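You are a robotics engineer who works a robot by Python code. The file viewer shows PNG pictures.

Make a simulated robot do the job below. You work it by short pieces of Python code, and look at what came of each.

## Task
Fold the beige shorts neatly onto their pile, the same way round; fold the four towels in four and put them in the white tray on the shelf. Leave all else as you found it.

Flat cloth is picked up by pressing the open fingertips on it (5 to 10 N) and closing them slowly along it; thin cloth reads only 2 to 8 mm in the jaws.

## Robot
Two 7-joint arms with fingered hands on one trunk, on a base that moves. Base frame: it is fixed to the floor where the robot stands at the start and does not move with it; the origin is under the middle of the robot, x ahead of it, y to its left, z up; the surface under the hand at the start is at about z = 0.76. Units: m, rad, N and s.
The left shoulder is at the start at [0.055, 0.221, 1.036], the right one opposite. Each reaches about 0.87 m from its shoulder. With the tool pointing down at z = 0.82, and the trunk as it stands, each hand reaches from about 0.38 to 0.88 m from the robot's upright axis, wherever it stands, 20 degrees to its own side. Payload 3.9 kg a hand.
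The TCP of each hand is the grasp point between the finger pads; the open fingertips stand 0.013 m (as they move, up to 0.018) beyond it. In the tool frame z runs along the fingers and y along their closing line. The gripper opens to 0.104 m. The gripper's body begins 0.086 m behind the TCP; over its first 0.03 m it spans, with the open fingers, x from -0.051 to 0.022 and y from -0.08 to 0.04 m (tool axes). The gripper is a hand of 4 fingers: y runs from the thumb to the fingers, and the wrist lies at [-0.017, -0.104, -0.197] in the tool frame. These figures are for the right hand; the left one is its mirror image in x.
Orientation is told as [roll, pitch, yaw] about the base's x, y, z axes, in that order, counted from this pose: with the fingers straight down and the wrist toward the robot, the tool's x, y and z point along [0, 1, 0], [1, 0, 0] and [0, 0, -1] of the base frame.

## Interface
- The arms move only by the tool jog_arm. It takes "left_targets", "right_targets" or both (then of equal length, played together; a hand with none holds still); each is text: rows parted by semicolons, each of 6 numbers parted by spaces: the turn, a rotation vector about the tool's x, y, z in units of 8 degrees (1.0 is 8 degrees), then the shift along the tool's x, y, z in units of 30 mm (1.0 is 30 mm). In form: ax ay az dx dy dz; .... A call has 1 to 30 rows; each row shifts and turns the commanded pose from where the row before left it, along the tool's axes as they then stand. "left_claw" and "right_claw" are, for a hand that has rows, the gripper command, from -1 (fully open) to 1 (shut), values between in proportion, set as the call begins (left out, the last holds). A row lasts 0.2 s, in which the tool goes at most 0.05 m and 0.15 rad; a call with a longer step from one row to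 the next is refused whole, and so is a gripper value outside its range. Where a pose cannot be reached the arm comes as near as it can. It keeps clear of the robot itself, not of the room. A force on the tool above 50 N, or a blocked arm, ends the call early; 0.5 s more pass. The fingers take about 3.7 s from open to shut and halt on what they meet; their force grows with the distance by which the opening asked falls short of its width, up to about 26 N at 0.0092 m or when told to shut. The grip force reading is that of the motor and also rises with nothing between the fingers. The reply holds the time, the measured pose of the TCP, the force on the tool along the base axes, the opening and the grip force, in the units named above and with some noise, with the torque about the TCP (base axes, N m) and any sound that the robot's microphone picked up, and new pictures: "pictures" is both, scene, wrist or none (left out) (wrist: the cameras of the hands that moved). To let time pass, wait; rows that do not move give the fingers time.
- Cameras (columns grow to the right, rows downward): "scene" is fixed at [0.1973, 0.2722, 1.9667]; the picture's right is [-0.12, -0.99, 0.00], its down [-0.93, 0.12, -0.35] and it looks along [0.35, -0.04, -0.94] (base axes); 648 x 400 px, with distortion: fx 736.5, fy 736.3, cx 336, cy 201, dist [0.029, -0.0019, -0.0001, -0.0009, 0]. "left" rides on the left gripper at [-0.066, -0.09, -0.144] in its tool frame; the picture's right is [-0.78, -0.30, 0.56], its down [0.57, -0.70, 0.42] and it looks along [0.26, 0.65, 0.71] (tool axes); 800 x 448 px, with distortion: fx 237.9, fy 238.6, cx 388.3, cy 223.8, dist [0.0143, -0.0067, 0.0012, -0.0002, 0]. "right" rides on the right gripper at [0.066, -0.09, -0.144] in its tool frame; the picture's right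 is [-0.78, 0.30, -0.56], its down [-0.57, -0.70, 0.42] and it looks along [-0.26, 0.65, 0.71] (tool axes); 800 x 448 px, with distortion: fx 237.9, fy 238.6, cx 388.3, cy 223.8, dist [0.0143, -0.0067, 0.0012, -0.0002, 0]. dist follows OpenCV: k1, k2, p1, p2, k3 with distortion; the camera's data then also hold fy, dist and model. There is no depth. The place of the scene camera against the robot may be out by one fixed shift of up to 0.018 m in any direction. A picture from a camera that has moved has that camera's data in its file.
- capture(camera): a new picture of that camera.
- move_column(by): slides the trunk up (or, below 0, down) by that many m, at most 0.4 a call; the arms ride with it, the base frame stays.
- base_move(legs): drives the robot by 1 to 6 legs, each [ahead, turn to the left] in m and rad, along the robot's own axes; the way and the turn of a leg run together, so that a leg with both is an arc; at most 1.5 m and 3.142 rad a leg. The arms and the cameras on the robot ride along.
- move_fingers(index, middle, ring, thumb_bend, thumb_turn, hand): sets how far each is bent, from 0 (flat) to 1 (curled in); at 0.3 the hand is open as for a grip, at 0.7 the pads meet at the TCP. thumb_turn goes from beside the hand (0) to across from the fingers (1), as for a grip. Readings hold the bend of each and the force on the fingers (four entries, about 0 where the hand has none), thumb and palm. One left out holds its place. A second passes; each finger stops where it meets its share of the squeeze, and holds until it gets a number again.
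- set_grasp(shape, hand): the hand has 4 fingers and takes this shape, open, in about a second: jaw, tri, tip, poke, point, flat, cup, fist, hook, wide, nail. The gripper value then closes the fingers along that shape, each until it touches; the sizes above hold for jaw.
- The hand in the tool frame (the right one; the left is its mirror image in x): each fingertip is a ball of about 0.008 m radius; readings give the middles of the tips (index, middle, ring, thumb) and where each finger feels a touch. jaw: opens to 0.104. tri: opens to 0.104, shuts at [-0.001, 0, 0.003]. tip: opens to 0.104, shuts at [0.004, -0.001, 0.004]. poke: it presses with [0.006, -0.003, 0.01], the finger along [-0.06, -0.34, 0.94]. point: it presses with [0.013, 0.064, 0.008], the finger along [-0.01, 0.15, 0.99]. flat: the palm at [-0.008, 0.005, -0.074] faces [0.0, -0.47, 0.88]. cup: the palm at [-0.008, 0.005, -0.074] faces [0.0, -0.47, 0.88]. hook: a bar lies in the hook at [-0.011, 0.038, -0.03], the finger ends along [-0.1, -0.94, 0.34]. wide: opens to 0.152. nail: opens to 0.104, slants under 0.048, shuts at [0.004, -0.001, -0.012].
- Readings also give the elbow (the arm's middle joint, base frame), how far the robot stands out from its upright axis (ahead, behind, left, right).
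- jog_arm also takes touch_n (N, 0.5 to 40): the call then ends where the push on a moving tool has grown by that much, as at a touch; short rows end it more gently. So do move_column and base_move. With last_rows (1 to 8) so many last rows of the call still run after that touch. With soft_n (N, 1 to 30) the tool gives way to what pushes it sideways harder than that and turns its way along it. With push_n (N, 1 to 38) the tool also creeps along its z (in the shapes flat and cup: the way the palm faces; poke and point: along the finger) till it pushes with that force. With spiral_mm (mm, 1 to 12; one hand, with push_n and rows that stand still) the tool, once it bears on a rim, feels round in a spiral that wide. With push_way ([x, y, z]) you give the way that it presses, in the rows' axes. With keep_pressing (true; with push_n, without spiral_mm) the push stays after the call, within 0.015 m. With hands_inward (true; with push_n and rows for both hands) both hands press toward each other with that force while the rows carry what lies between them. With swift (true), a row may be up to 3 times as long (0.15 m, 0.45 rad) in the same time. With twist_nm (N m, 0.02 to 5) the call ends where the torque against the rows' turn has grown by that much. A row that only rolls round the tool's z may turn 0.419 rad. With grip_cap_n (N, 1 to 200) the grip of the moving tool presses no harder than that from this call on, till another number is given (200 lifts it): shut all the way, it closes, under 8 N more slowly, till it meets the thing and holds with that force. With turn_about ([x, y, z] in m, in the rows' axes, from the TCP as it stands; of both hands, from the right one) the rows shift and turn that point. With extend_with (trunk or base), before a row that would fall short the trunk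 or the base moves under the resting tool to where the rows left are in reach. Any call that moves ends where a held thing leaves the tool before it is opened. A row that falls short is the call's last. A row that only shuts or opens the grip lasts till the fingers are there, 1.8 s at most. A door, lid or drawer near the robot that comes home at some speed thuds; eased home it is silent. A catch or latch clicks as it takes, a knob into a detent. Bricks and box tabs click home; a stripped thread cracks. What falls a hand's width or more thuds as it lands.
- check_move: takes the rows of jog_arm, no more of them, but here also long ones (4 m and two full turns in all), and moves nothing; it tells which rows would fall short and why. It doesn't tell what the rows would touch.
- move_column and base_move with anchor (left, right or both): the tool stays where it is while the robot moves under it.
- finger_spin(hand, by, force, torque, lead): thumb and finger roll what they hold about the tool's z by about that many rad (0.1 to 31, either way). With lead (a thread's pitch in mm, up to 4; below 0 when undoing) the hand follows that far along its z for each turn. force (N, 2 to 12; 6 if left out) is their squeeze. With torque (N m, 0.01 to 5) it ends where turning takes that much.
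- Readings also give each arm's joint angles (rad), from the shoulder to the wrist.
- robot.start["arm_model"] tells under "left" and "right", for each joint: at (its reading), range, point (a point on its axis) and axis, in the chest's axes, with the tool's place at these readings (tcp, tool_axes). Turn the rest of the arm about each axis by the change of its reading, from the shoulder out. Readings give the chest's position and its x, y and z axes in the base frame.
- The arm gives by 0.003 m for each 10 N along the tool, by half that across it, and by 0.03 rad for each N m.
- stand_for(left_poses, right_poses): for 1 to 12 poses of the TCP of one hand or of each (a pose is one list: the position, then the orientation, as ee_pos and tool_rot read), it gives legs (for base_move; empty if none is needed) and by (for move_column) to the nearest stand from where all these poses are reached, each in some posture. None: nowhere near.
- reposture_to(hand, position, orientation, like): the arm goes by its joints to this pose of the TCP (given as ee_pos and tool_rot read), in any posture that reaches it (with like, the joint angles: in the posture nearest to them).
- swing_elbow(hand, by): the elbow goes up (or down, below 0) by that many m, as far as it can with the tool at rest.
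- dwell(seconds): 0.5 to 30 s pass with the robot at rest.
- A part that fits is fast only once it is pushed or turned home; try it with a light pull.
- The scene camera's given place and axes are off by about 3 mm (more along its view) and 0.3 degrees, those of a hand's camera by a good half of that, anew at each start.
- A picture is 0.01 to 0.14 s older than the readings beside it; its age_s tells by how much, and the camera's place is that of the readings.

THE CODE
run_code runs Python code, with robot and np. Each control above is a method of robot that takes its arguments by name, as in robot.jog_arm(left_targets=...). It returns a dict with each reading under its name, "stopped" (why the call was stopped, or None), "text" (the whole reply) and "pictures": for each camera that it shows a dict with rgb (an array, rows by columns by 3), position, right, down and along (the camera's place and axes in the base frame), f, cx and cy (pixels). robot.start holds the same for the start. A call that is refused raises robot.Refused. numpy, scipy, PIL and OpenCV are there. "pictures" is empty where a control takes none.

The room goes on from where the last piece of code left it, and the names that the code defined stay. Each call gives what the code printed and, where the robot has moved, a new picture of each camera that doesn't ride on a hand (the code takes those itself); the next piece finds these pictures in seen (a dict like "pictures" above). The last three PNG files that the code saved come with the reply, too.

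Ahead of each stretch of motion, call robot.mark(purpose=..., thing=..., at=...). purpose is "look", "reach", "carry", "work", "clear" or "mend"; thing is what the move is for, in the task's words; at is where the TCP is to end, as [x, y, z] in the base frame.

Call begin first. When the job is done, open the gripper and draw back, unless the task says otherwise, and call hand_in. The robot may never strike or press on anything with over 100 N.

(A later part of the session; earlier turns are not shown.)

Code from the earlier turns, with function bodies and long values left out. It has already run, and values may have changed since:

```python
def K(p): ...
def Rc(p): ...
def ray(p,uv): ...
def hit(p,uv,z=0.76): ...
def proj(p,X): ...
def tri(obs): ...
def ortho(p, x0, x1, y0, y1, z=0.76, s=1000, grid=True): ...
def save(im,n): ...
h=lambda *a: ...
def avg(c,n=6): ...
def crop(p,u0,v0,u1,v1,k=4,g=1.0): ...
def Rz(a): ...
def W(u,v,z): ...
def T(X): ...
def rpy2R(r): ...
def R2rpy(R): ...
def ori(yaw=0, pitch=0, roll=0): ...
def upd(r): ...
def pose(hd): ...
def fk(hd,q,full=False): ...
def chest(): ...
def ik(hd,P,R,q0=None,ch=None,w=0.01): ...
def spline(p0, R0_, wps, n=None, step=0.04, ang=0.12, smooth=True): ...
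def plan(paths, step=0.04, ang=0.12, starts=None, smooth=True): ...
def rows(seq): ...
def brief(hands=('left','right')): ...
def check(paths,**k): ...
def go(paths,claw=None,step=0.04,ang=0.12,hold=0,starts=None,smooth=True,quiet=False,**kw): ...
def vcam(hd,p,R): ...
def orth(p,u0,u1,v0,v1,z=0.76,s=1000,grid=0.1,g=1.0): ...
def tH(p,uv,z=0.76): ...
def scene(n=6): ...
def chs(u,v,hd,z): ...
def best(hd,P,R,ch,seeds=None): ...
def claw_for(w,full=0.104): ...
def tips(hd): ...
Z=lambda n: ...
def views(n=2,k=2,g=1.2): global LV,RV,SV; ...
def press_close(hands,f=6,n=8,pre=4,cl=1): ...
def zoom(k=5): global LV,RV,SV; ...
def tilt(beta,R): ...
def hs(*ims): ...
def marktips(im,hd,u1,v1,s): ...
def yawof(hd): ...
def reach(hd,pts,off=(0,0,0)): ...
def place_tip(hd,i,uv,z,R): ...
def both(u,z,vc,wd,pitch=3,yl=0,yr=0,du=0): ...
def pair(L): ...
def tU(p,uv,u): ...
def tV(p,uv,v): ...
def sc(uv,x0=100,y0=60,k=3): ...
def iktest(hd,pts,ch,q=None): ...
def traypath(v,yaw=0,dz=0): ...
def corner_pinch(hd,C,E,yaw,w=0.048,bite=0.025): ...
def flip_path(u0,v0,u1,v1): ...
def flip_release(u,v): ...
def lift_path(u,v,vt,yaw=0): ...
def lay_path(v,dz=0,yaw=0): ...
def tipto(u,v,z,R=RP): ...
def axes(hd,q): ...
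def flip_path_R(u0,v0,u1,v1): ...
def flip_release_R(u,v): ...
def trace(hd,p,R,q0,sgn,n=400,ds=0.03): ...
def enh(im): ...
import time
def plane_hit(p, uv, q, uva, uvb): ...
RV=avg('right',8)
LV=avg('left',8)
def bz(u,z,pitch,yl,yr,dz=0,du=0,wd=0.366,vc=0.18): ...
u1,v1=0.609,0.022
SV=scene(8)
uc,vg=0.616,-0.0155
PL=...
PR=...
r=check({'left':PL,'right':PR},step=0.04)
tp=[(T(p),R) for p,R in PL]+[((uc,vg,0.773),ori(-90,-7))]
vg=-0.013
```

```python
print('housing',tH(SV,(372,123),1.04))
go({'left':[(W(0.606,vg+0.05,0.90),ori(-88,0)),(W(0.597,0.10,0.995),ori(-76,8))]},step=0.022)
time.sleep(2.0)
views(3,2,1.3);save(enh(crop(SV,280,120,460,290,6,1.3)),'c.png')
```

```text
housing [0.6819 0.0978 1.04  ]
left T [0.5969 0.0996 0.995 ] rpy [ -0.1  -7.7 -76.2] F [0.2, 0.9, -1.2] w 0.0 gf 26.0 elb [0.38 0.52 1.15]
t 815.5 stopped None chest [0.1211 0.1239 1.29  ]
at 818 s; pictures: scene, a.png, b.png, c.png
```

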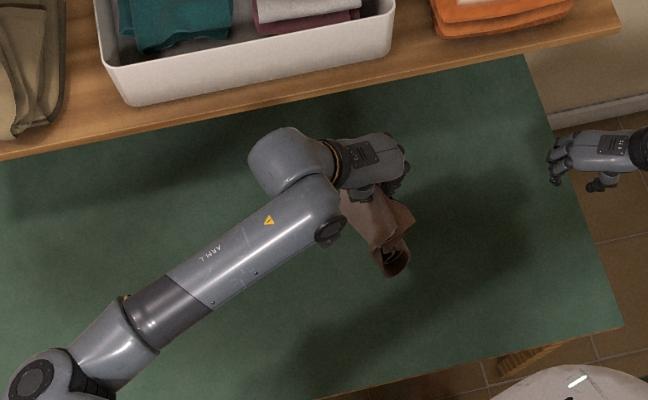

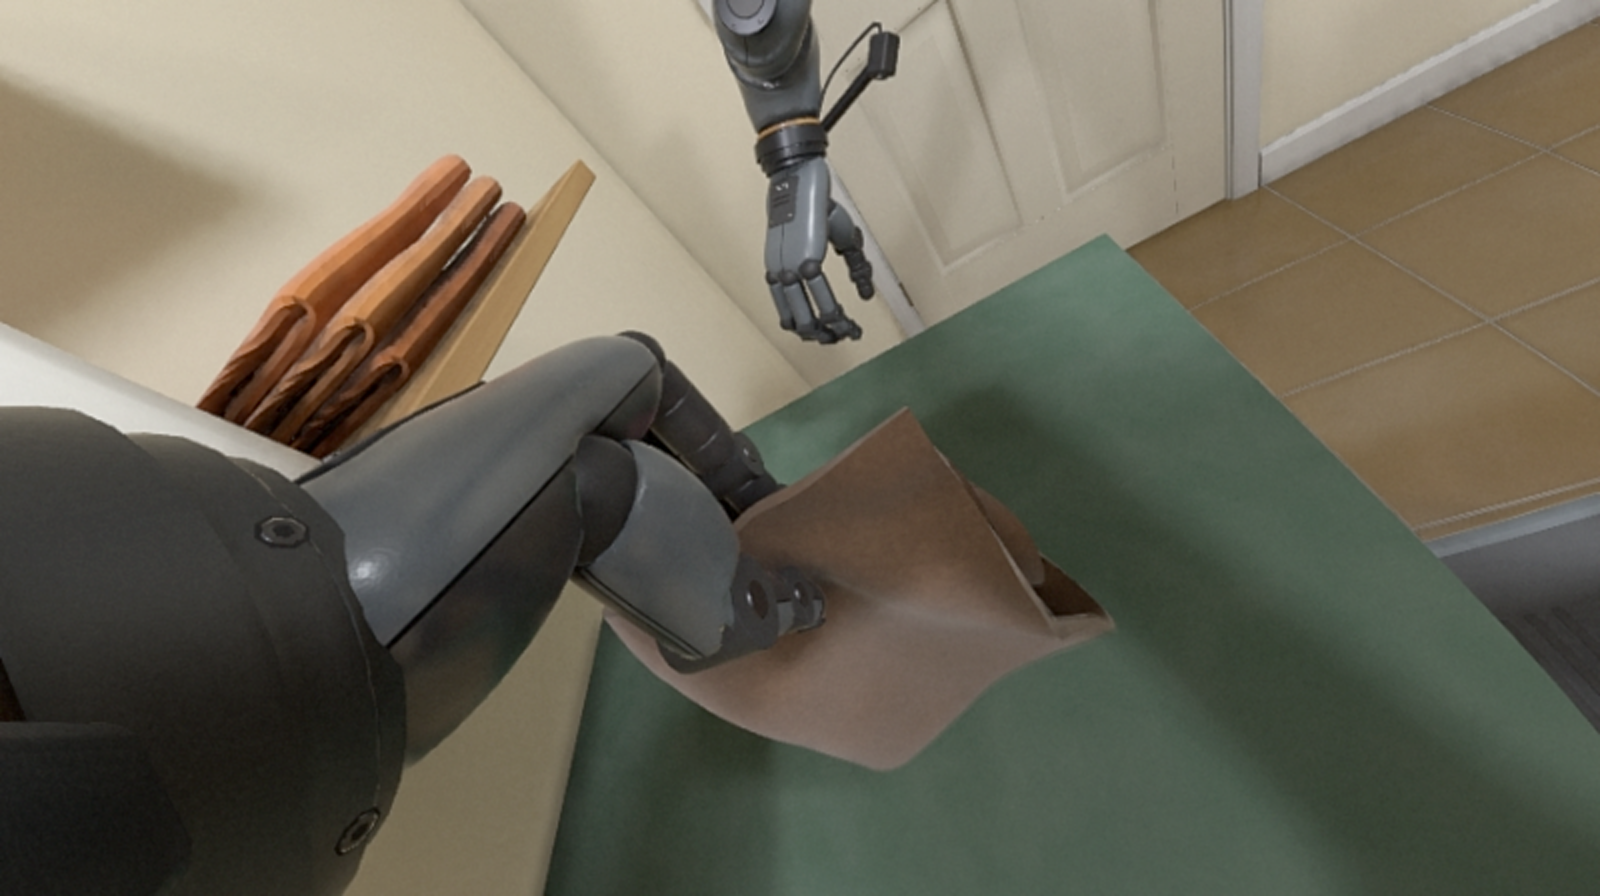

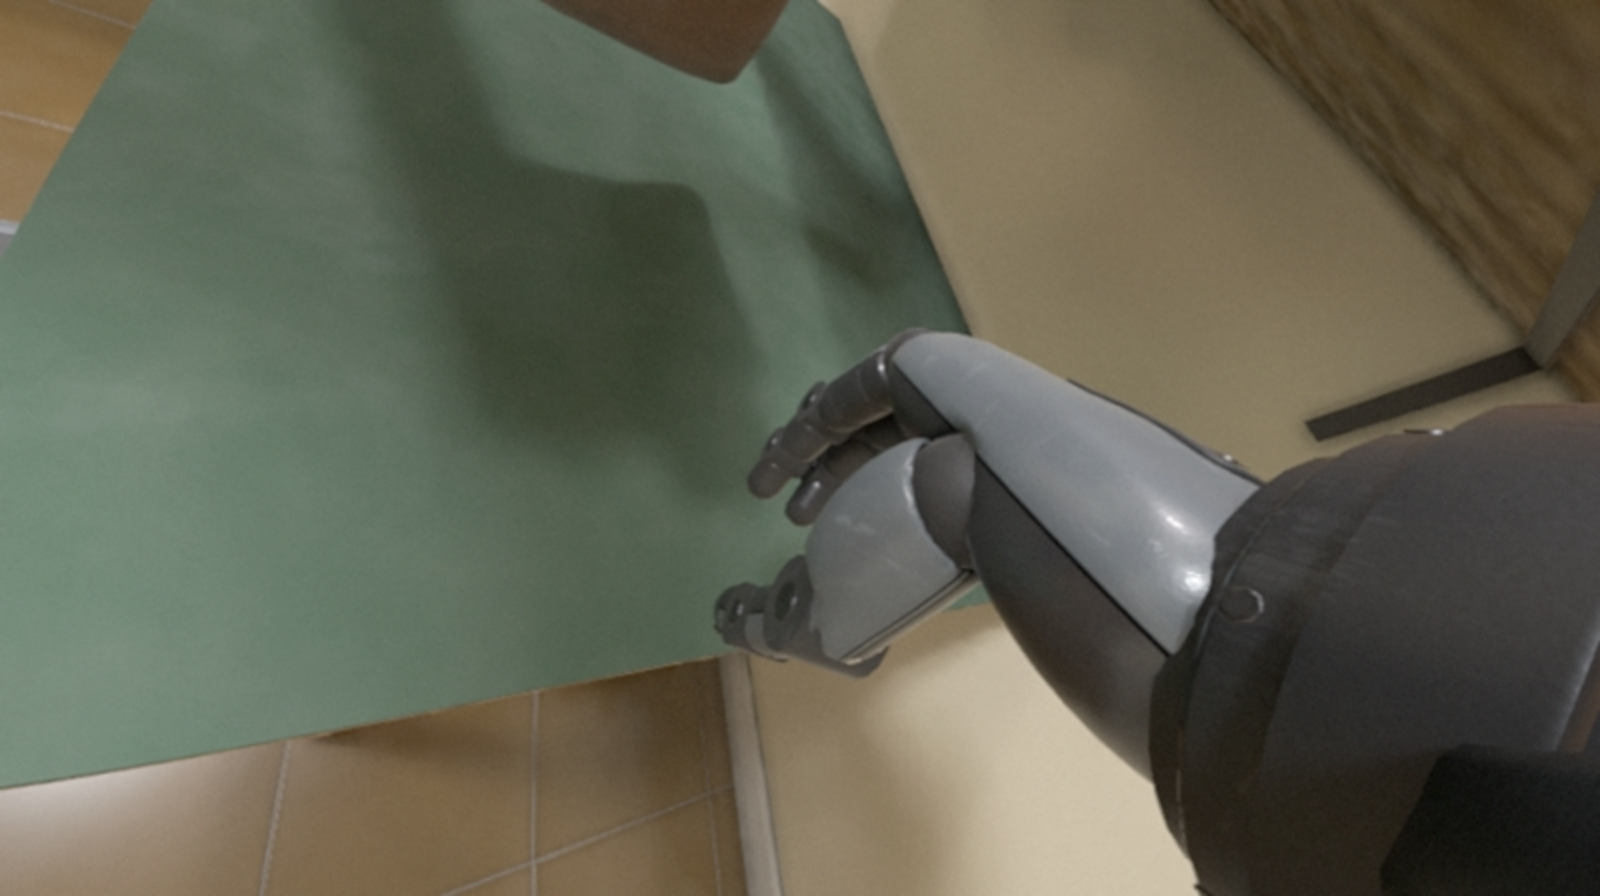

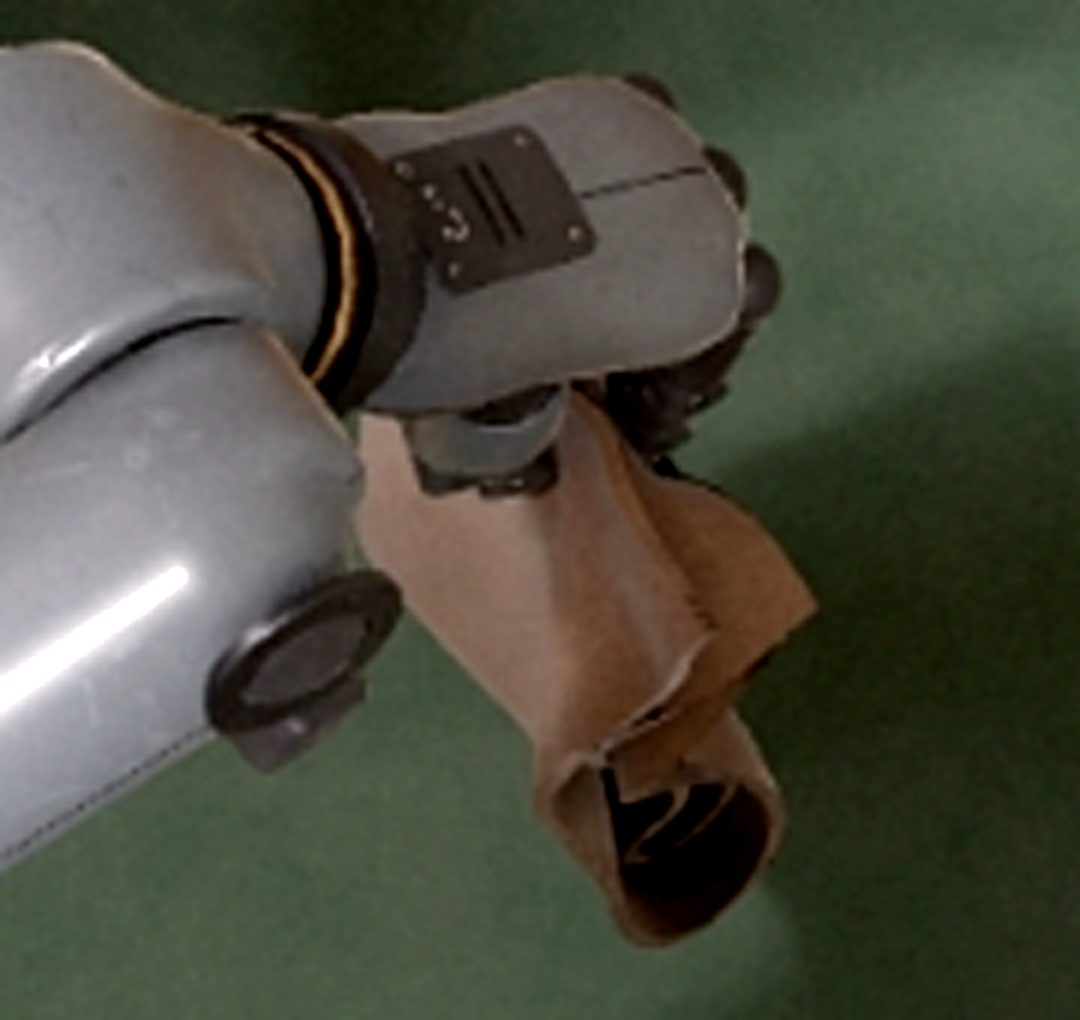

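```python
Xa,e=tri([(LV,h(1112,628)),(SV,sc((660,942),280,120,6))]);print('front',T(Xa),e)
Xb,e=tri([(LV,h(885,768)),(RV,h(728,80))]);print('back',T(Xb),e)
d=T(Xb)-T(Xa);print('len',np.linalg.norm(d),'normal yaw',np.degrees(np.arctan2(d[1],d[0]))-90,'mid-TCP',T((Xa+Xb)/2-pose('left')[0]))
vt=0.33
CA=[(W(0.60,0.15,1.09),ori(-58,22)),(W(0.622,0.23,1.21),ori(-36,40)),(W(0.68,vt,1.352),ori(-18,57))]
CB=[(W(0.765,vt,1.38),ori(-14,60)),(W(0.82,vt,1.376),ori(-14,58)),(W(0.818,vt,1.348),ori(-14,49)),(W(0.808,vt,1.326),ori(-14,41))]
r=check({'left':CA+CB},step=0.028)
iktest('left',[(T(p),R) for p,R in CA+CB],chest())
```

```text
front [0.5124 0.1031 0.8271] [0.0011844990615685381, 0.0011844990615686843]
back [0.6509 0.1492 0.8239] [0.0014490297112024334, 0.0014490297112024451]
len 0.14604633123020141 normal yaw -71.58152408096413 mid-TCP [-0.0153  0.0265 -0.1695]
24 rows: every row is in reach
left fingertips at the last pose, as now bent (base frame): [[0.767, 0.41, 1.323], [0.769, 0.428, 1.322], [0.77, 0.446, 1.325], [0.751, 0.42, 1.307]]
   [0.6  0.15 1.09] err 0.0 0.0 q [ 0.41  0.93 -0.6   2.38  0.93 -0.86  0.16] elb [0.31 0.56 1.13] wr [0.52 0.3  1.23]
   [0.622 0.23  1.21 ] err 0.0 0.001 q [ 0.39  1.6  -0.6   2.48  0.01 -0.36  1.49] elb [0.25 0.63 1.3 ] wr [0.47 0.37 1.29]
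   [0.68  0.33  1.352] err 0.0 0.001 q [ 0.71  2.02 -0.73  2.3  -0.57 -0.41  2.49] elb [0.2  0.61 1.41] wr [0.47 0.41 1.37]
   [0.765 0.33  1.38 ] err 0.0 0.0 q [ 1.06  1.63 -0.99  2.09 -0.24 -0.5   1.95] elb [0.29 0.62 1.35] wr [0.55 0.4  1.39]
   [0.82  0.33  1.376] err 0.0 0.0 q [ 1.17  1.46 -1.08  1.89 -0.14 -0.45  1.83] elb [0.33 0.6  1.34] wr [0.61 0.4  1.39]
   [0.818 0.33  1.348] err 0.0 0.0 q [ 1.32  1.5  -1.25  1.94  0.17 -0.46  1.61] elb [0.33 0.6  1.36] wr [0.61 0.4  1.4 ]
   [0.808 0.33  1.326] err 0.0 0.0 q [ 1.44  1.52 -1.36  2.    0.46 -0.51  1.41] elb [0.33 0.6  1.38] wr [0.61 0.4  1.41]
at 818 s; pictures: scene
```

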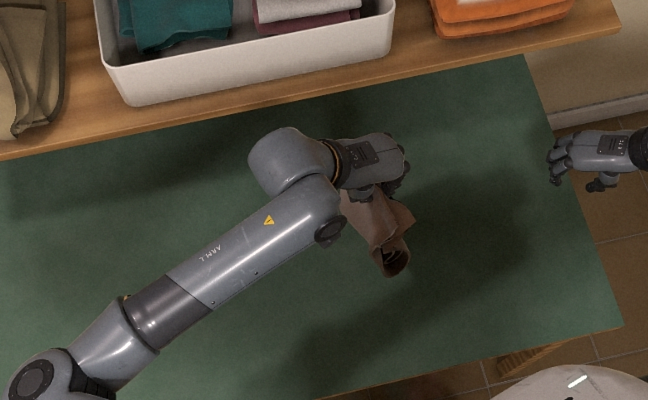

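```python
vt=0.335
CA=[(W(0.603,0.115,1.09),ori(-55,22)),(W(0.625,0.15,1.21),ori(-30,40)),(W(0.668,0.225,1.325),ori(-12,54)),(W(0.70,0.315,1.368),ori(-5,58))]
CB=[(W(0.765,vt,1.38),ori(-4,60)),(W(0.82,vt,1.376),ori(-4,58)),(W(0.818,vt,1.348),ori(-4,49)),(W(0.808,vt,1.326),ori(-4,41))]
LY=[(W(0.811,vt,1.305),ori(-4,36)),(W(0.817,vt,1.286),ori(-4,31)),(W(0.852,vt,1.262),ori(-3,27)),(W(0.899,vt,1.224),ori(-2,23)),(W(0.936,vt,1.187),ori(-1,21)),(W(0.958,vt,1.162),ori(0,20))]
r=check({'left':CA+CB+LY},step=0.04,ang=0.14)
dense=plan({'left':CA+CB+LY},step=0.03)['left']
iktest('left',[(T(p),R) for p,R in dense[::2]],chest())
if 'every row' in r['text']:
    robot.mark(purpose='carry',thing='brown towel',at=W(0.82,vt,1.376).tolist())
    go({'left':CA},step=0.025,ang=0.1)
    time.sleep(1.5)
    views(3,2,1.3);save(enh(crop(SV,40,0,440,300,3,1.3)),'c.png')
```

```text
25 rows: every row is in reach
left fingertips at the last pose, as now bent (base frame): [[0.916, 0.431, 1.159], [0.914, 0.449, 1.159], [0.912, 0.467, 1.162], [0.894, 0.436, 1.151]]
   [0.597 0.1   0.995] err 0.0 0.0 q [ 0.71  0.79 -0.94  2.09  1.15 -0.94 -0.14] elb [0.38 0.52 1.15] wr [0.58 0.23 1.18]
   [0.599 0.106 1.045] err 0.0 0.0 q [ 0.58  0.83 -0.81  2.25  0.93 -0.91  0.11] elb [0.35 0.53 1.13] wr [0.55 0.25 1.21]
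   [0.604 0.116 1.097] err 0.0 0.0 q [ 0.45  0.8  -0.7   2.37  0.69 -0.93  0.33] elb [0.33 0.53 1.11] wr [0.51 0.27 1.24]
   [0.612 0.13  1.151] err 0.0 0.0 q [ 0.38  0.72 -0.63  2.46  0.4  -1.    0.51] elb [0.31 0.52 1.09] wr [0.48 0.27 1.27]
   [0.624 0.148 1.204] err 0.0 0.0 q [ 0.27  0.33 -0.53  2.48  0.11 -1.19  0.36] elb [0.29 0.43 1.03] wr [0.46 0.27 1.29]
   [0.639 0.172 1.256] err 0.0 0.0 q [ 0.33  0.25 -0.49  2.48 -0.03 -1.24  0.38] elb [0.31 0.4  1.03] wr [0.45 0.27 1.32]
   [0.658 0.205 1.305] err 0.0 0.0 q [ 0.42  0.23 -0.42  2.46 -0.12 -1.26  0.42] elb [0.34 0.4  1.04] wr [0.45 0.28 1.35]
   [0.676 0.248 1.339] err 0.0 0.0 q [ 0.47  0.25 -0.31  2.43 -0.14 -1.24  0.42] elb [0.35 0.4  1.05] wr [0.46 0.3  1.37]
   [0.694 0.304 1.363] err 0.0 0.0 q [ 0.5   0.3  -0.15  2.4  -0.05 -1.21  0.38] elb [0.36 0.42 1.06] wr [0.47 0.34 1.38]
   [0.737 0.331 1.378] err 0.0 0.0 q [ 0.56  0.32 -0.08  2.25 -0.01 -1.11  0.37] elb [0.38 0.42 1.08] wr [0.52 0.36 1.39]
   [0.806 0.335 1.378] err 0.0 0.0 q [ 0.68  0.32 -0.07  2.    0.01 -0.98  0.36] elb [0.4  0.42 1.1 ] wr [0.59 0.37 1.39]
   [0.818 0.335 1.349] err 0.0 0.0 q [ 0.73  0.34 -0.08  1.94  0.09 -1.12  0.34] elb [0.41 0.42 1.11] wr [0.6  0.37 1.4 ]
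   [0.811 0.335 1.304] err 0.0 0.0 q [ 0.76  0.36 -0.09  1.91  0.18 -1.35  0.33] elb [0.42 0.42 1.12] wr [0.61 0.37 1.4 ]
   [0.849 0.335 1.264] err 0.0 0.0 q [ 0.84  0.35 -0.11  1.7   0.21 -1.35  0.32] elb [0.43 0.41 1.14] wr [0.67 0.36 1.39]
   [0.896 0.335 1.227] err 0.0 0.0 q [ 0.92  0.34 -0.15  1.44  0.22 -1.25  0.32] elb [0.45 0.4  1.15] wr [0.72 0.36 1.37]
   [0.938 0.335 1.184] err 0.0 0.0 q [ 1.    0.32 -0.19  1.17  0.22 -1.11  0.33] elb [0.46 0.39 1.17] wr [0.77 0.35 1.33]
left T [0.6988 0.3162 1.3676] rpy [ -0.8 -58.2  -4. ] F [0.6, 1.2, -1.1] w 0.0 gf 26.2 elb [0.34 0.52 1.11]
t 822.8 stopped None chest [0.1212 0.1237 1.2904]
at 823 s; pictures: scene, a.png, b.png, c.png
```

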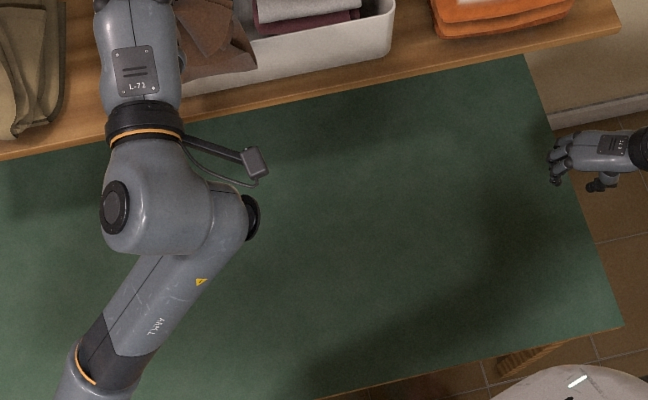

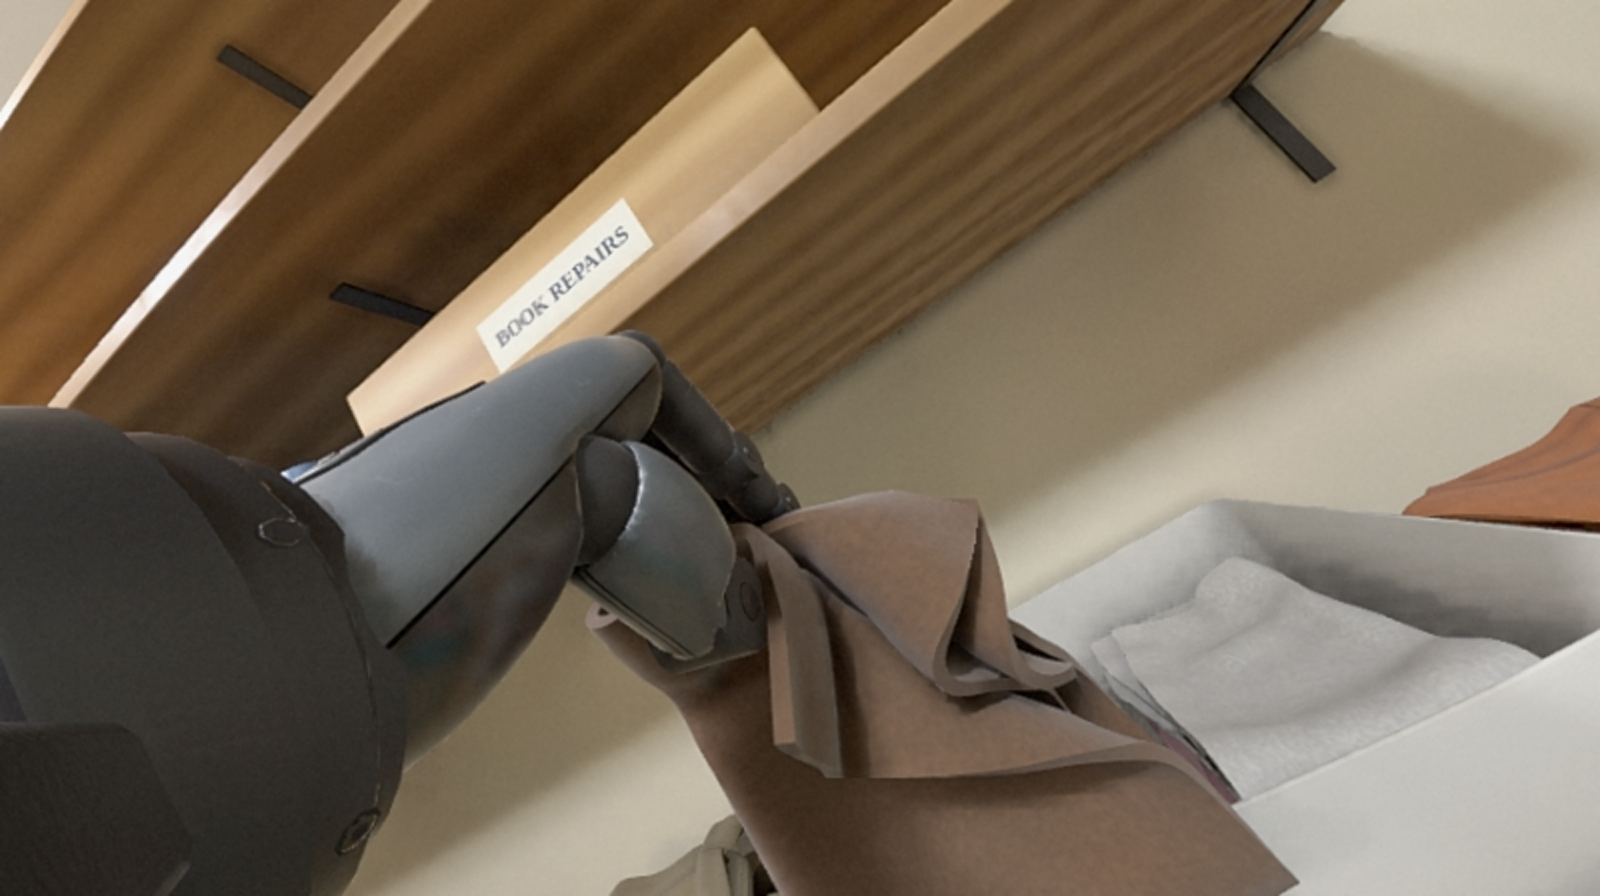

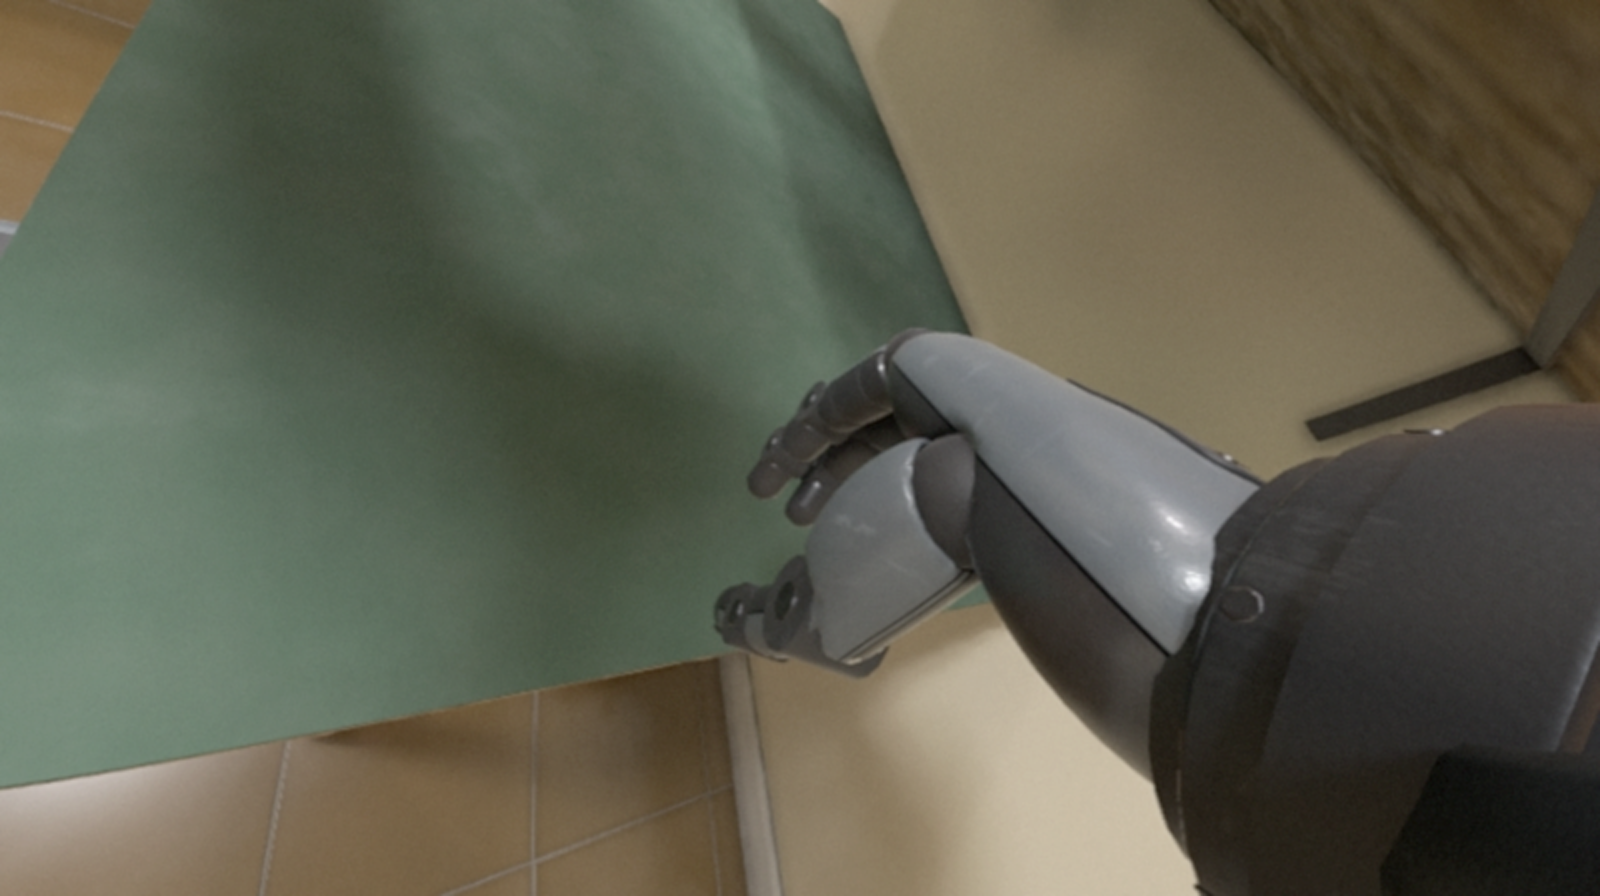

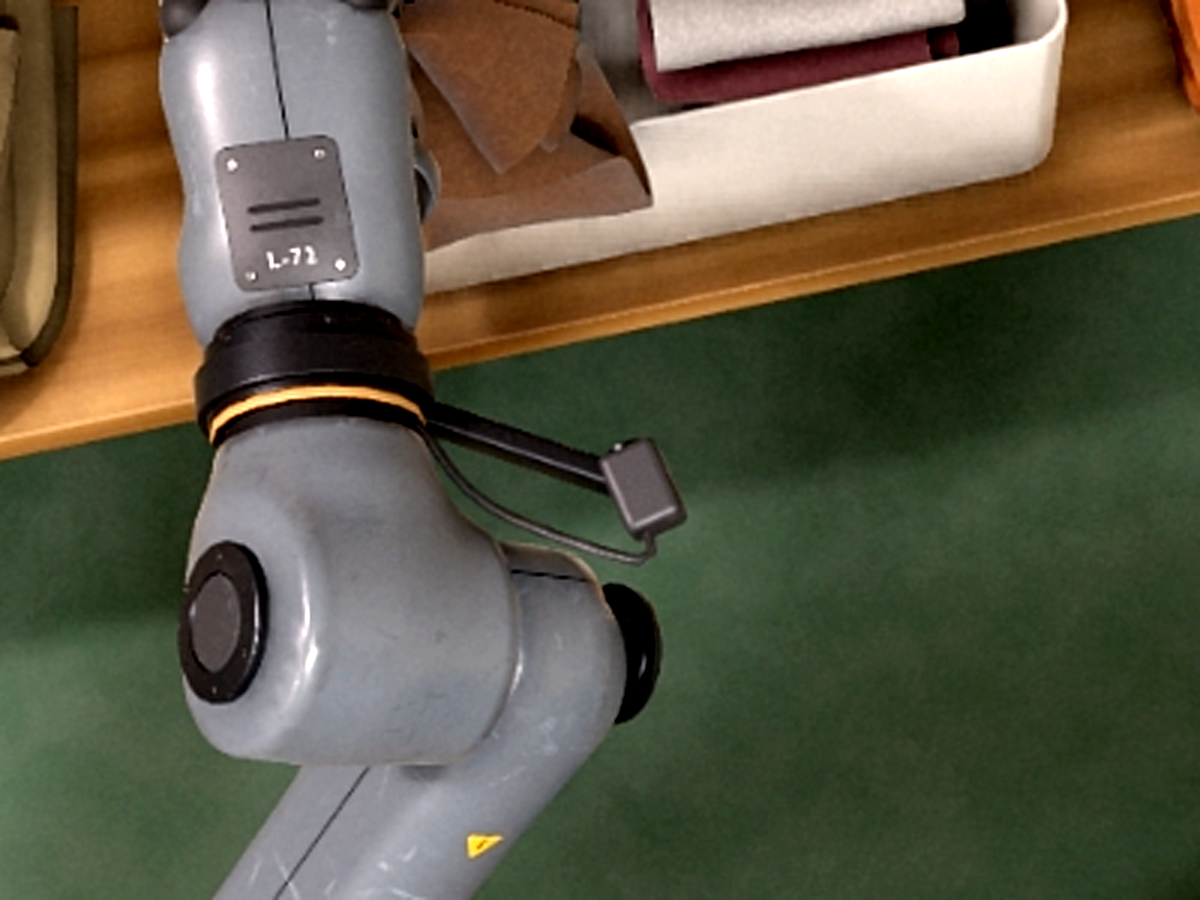

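```python
X,e=tri([(LV,h(1297,880)),(SV,sc((652,203),40,0,3))]);print(T(X),e, tH(SV,sc((652,203),40,0,3),1.20), tH(SV,sc((430,248),40,0,3),1.20))
```

```text
[0.7087 0.2393 1.2001] [0.0006511698777709366, 0.0006511698777709093] [0.7089 0.2399 1.2   ] [0.709  0.3288 1.2   ]
at 823 s; pictures: none, as the robot has not moved
```

```python
vt=0.328
CB=[(W(0.735,0.324,1.38),ori(-4,60)),(W(0.78,vt,1.381),ori(-4,60)),(W(0.82,vt,1.376),ori(-4,58)),(W(0.822,vt,1.352),ori(-4,49)),(W(0.816,vt,1.33),ori(-4,39))]
r=check({'left':CB},step=0.016)
if 'every row' in r['text']:
    go({'left':CB},step=0.016,ang=0.08)
    time.sleep(1.5)
    views(3,2,1.3);save(enh(crop(SV,40,0,440,200,4,1.3)),'c.png')
```

```text
11 rows: every row is in reach
left fingertips at the last pose, as now bent (base frame): [[0.777, 0.408, 1.327], [0.78, 0.426, 1.327], [0.776, 0.444, 1.33], [0.76, 0.42, 1.315]]
left T [0.8151 0.3281 1.3293] rpy [  0.2 -39.2  -4.5] F [0.2, 1.3, -1.3] w 0.0 gf 25.8 elb [0.41 0.51 1.17]
t 826.1 stopped None chest [0.1211 0.1239 1.2901]
at 829 s; pictures: scene, a.png, b.png, c.png
```

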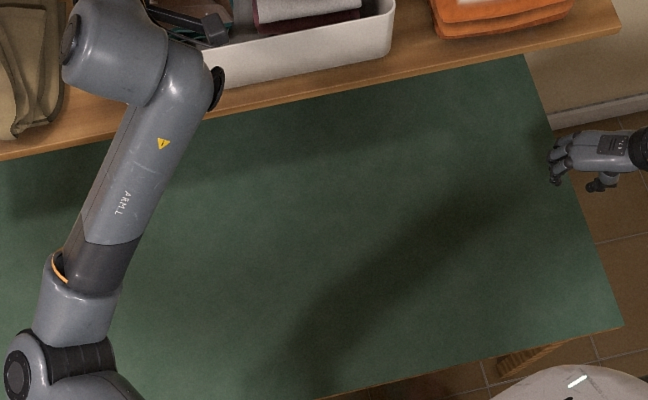

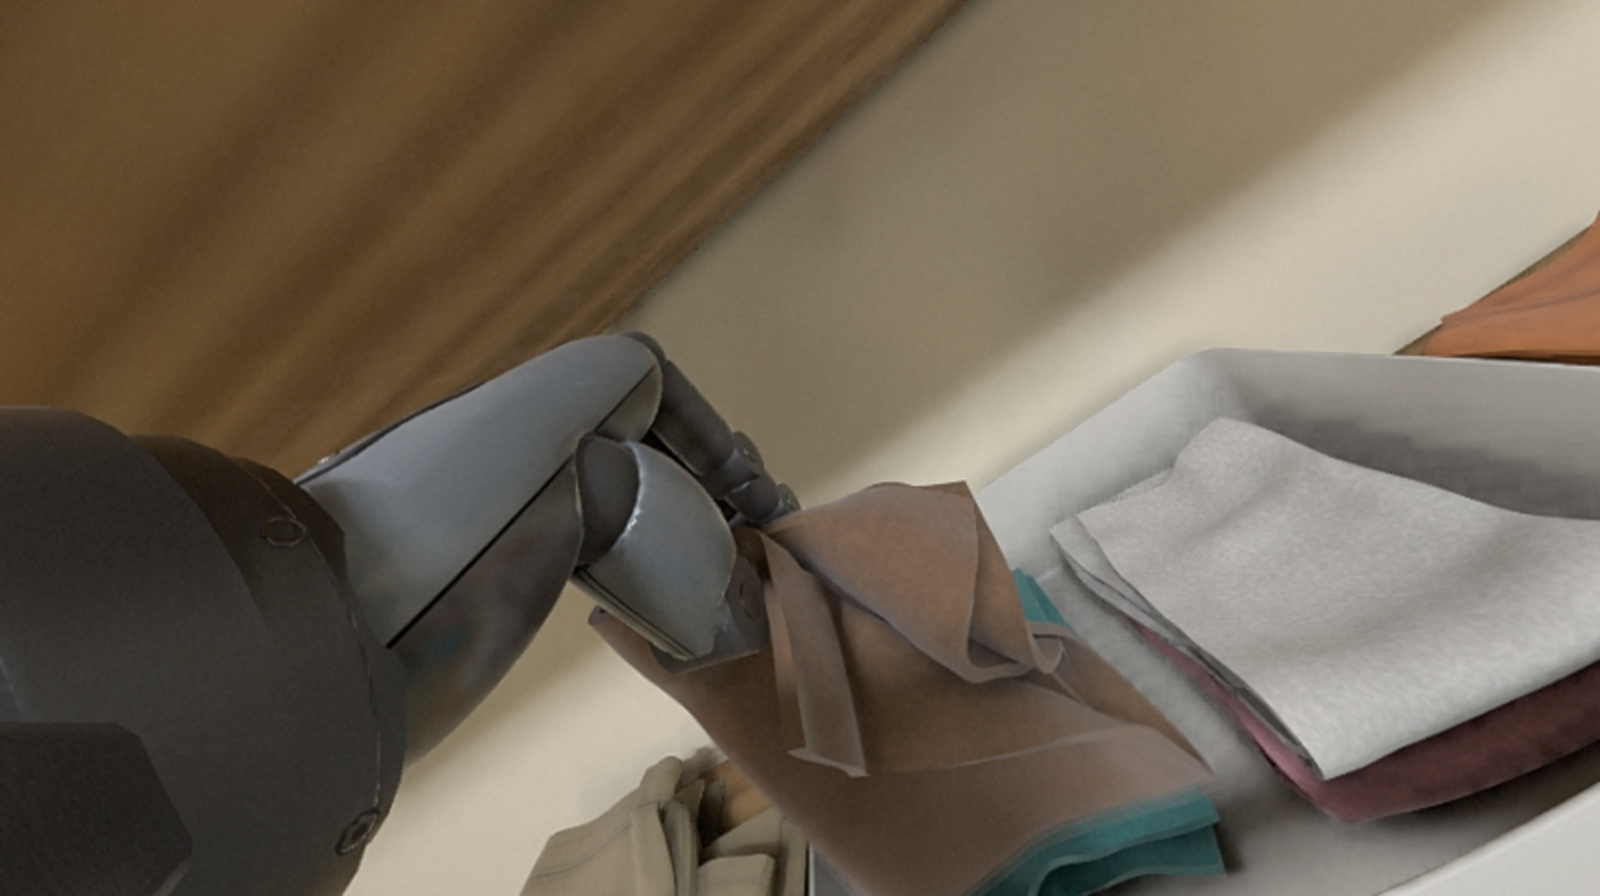

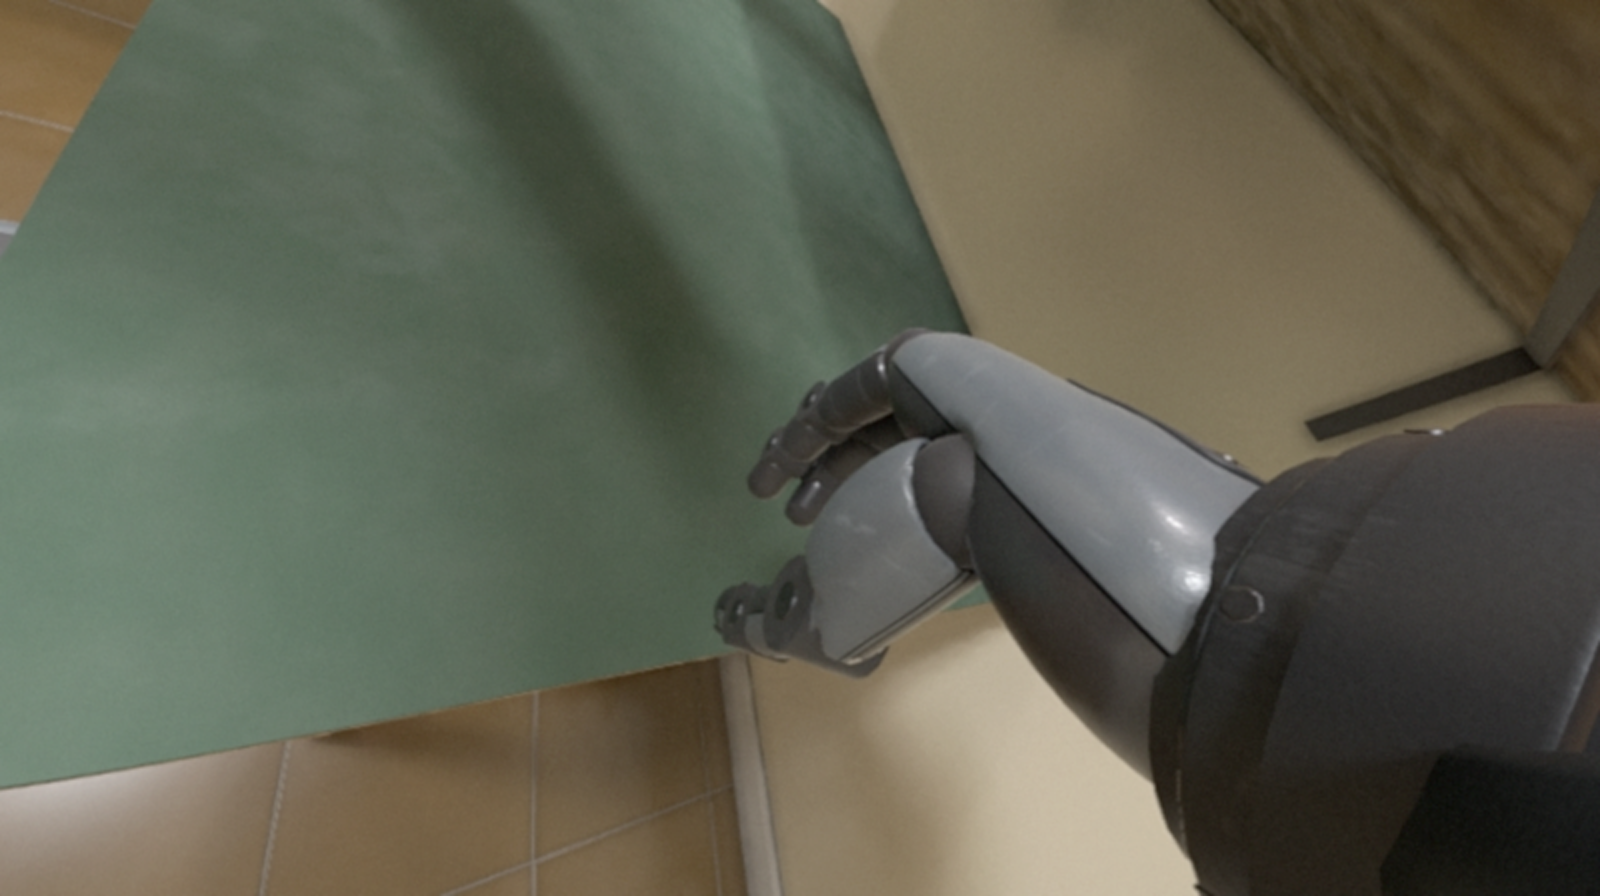

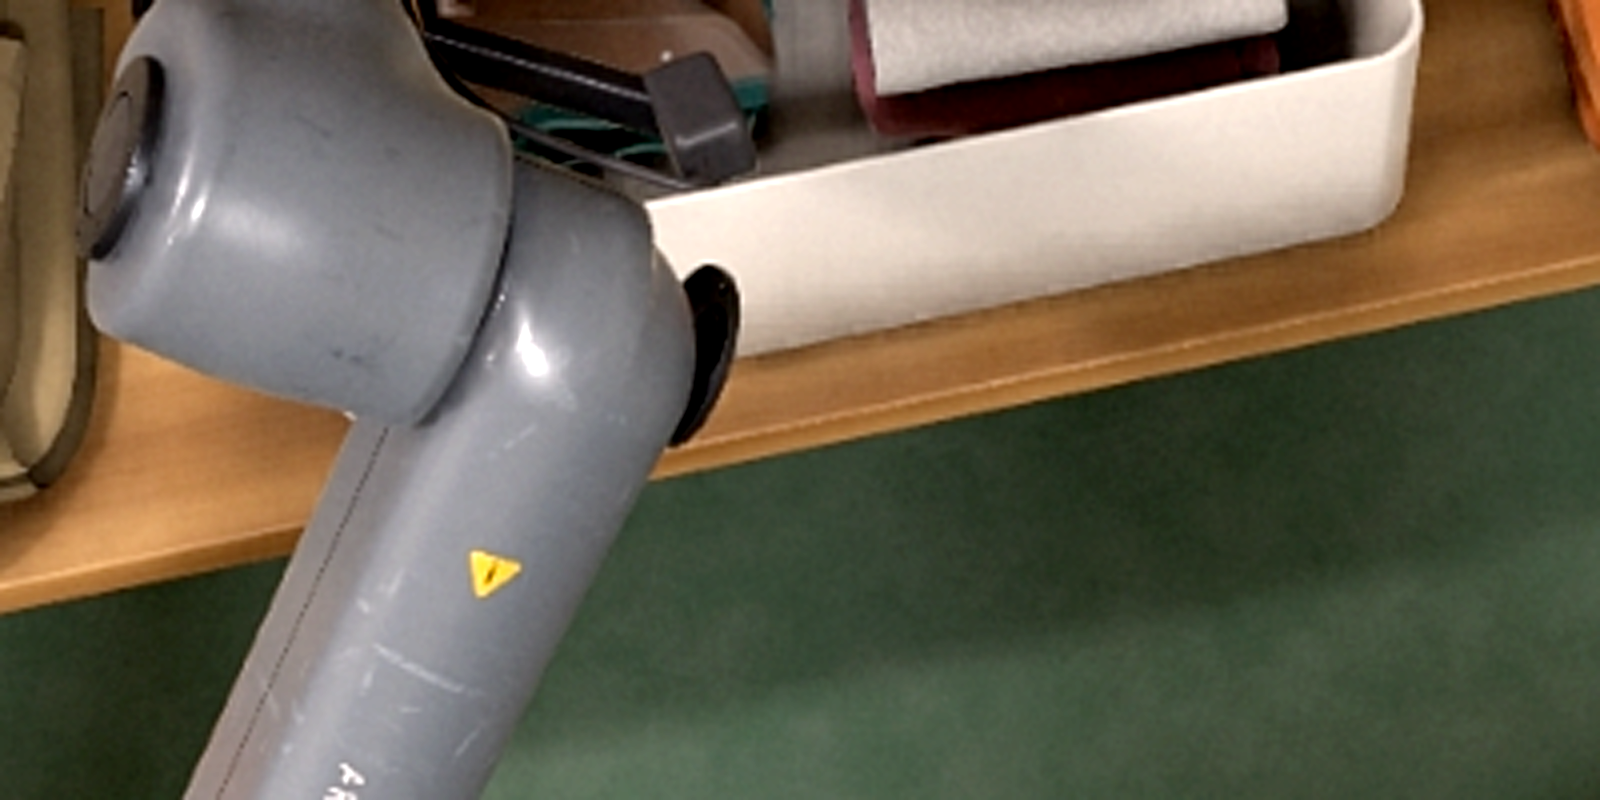

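```python
X,e=tri([(LV,h(1212,780)),(SV,sc((770,75),40,0,4))]);print('crease R',T(X),e)
print('teal front R',tH(LV,h(1218,822),1.118),tH(LV,h(1225,872),1.103))
LY=[(W(0.818,vt,1.307),ori(-4,34)),(W(0.824,vt,1.288),ori(-4,29)),(W(0.857,vt,1.264),ori(-3,26)),(W(0.902,vt,1.227),ori(-2,23)),(W(0.938,vt,1.19),ori(-1,21)),(W(0.958,vt,1.166),ori(0,19))]
r=check({'left':LY},step=0.016)
if 'every row' in r['text'] and abs(T(X)[0]-0.812)<0.012:
    robot.mark(purpose='carry',thing='brown towel',at=W(0.958,vt,1.166).tolist())
    go({'left':LY},step=0.016,ang=0.08)
    views(3,2,1.3);save(enh(crop(SV,40,0,440,200,4,1.3)),'c.png')
```

```text
crease R [0.8015 0.2562 1.1709] [0.0017258314098207571, 0.0017258314098206272]
teal front R [0.8218 0.2618 1.118 ] [0.8151 0.2719 1.103 ]
15 rows: every row is in reach
left fingertips at the last pose, as now bent (base frame): [[0.917, 0.424, 1.162], [0.919, 0.443, 1.161], [0.915, 0.46, 1.165], [0.897, 0.434, 1.157]]
left T [0.9581 0.3306 1.165 ] rpy [  0.  -18.9   0.1] F [0.2, 0.9, -0.4] w 0.0 gf 26.1 elb [0.47 0.42 1.21]
t 833.1 stopped None chest [0.121  0.124  1.2902]
at 833 s; pictures: scene, a.png, b.png, c.png
```

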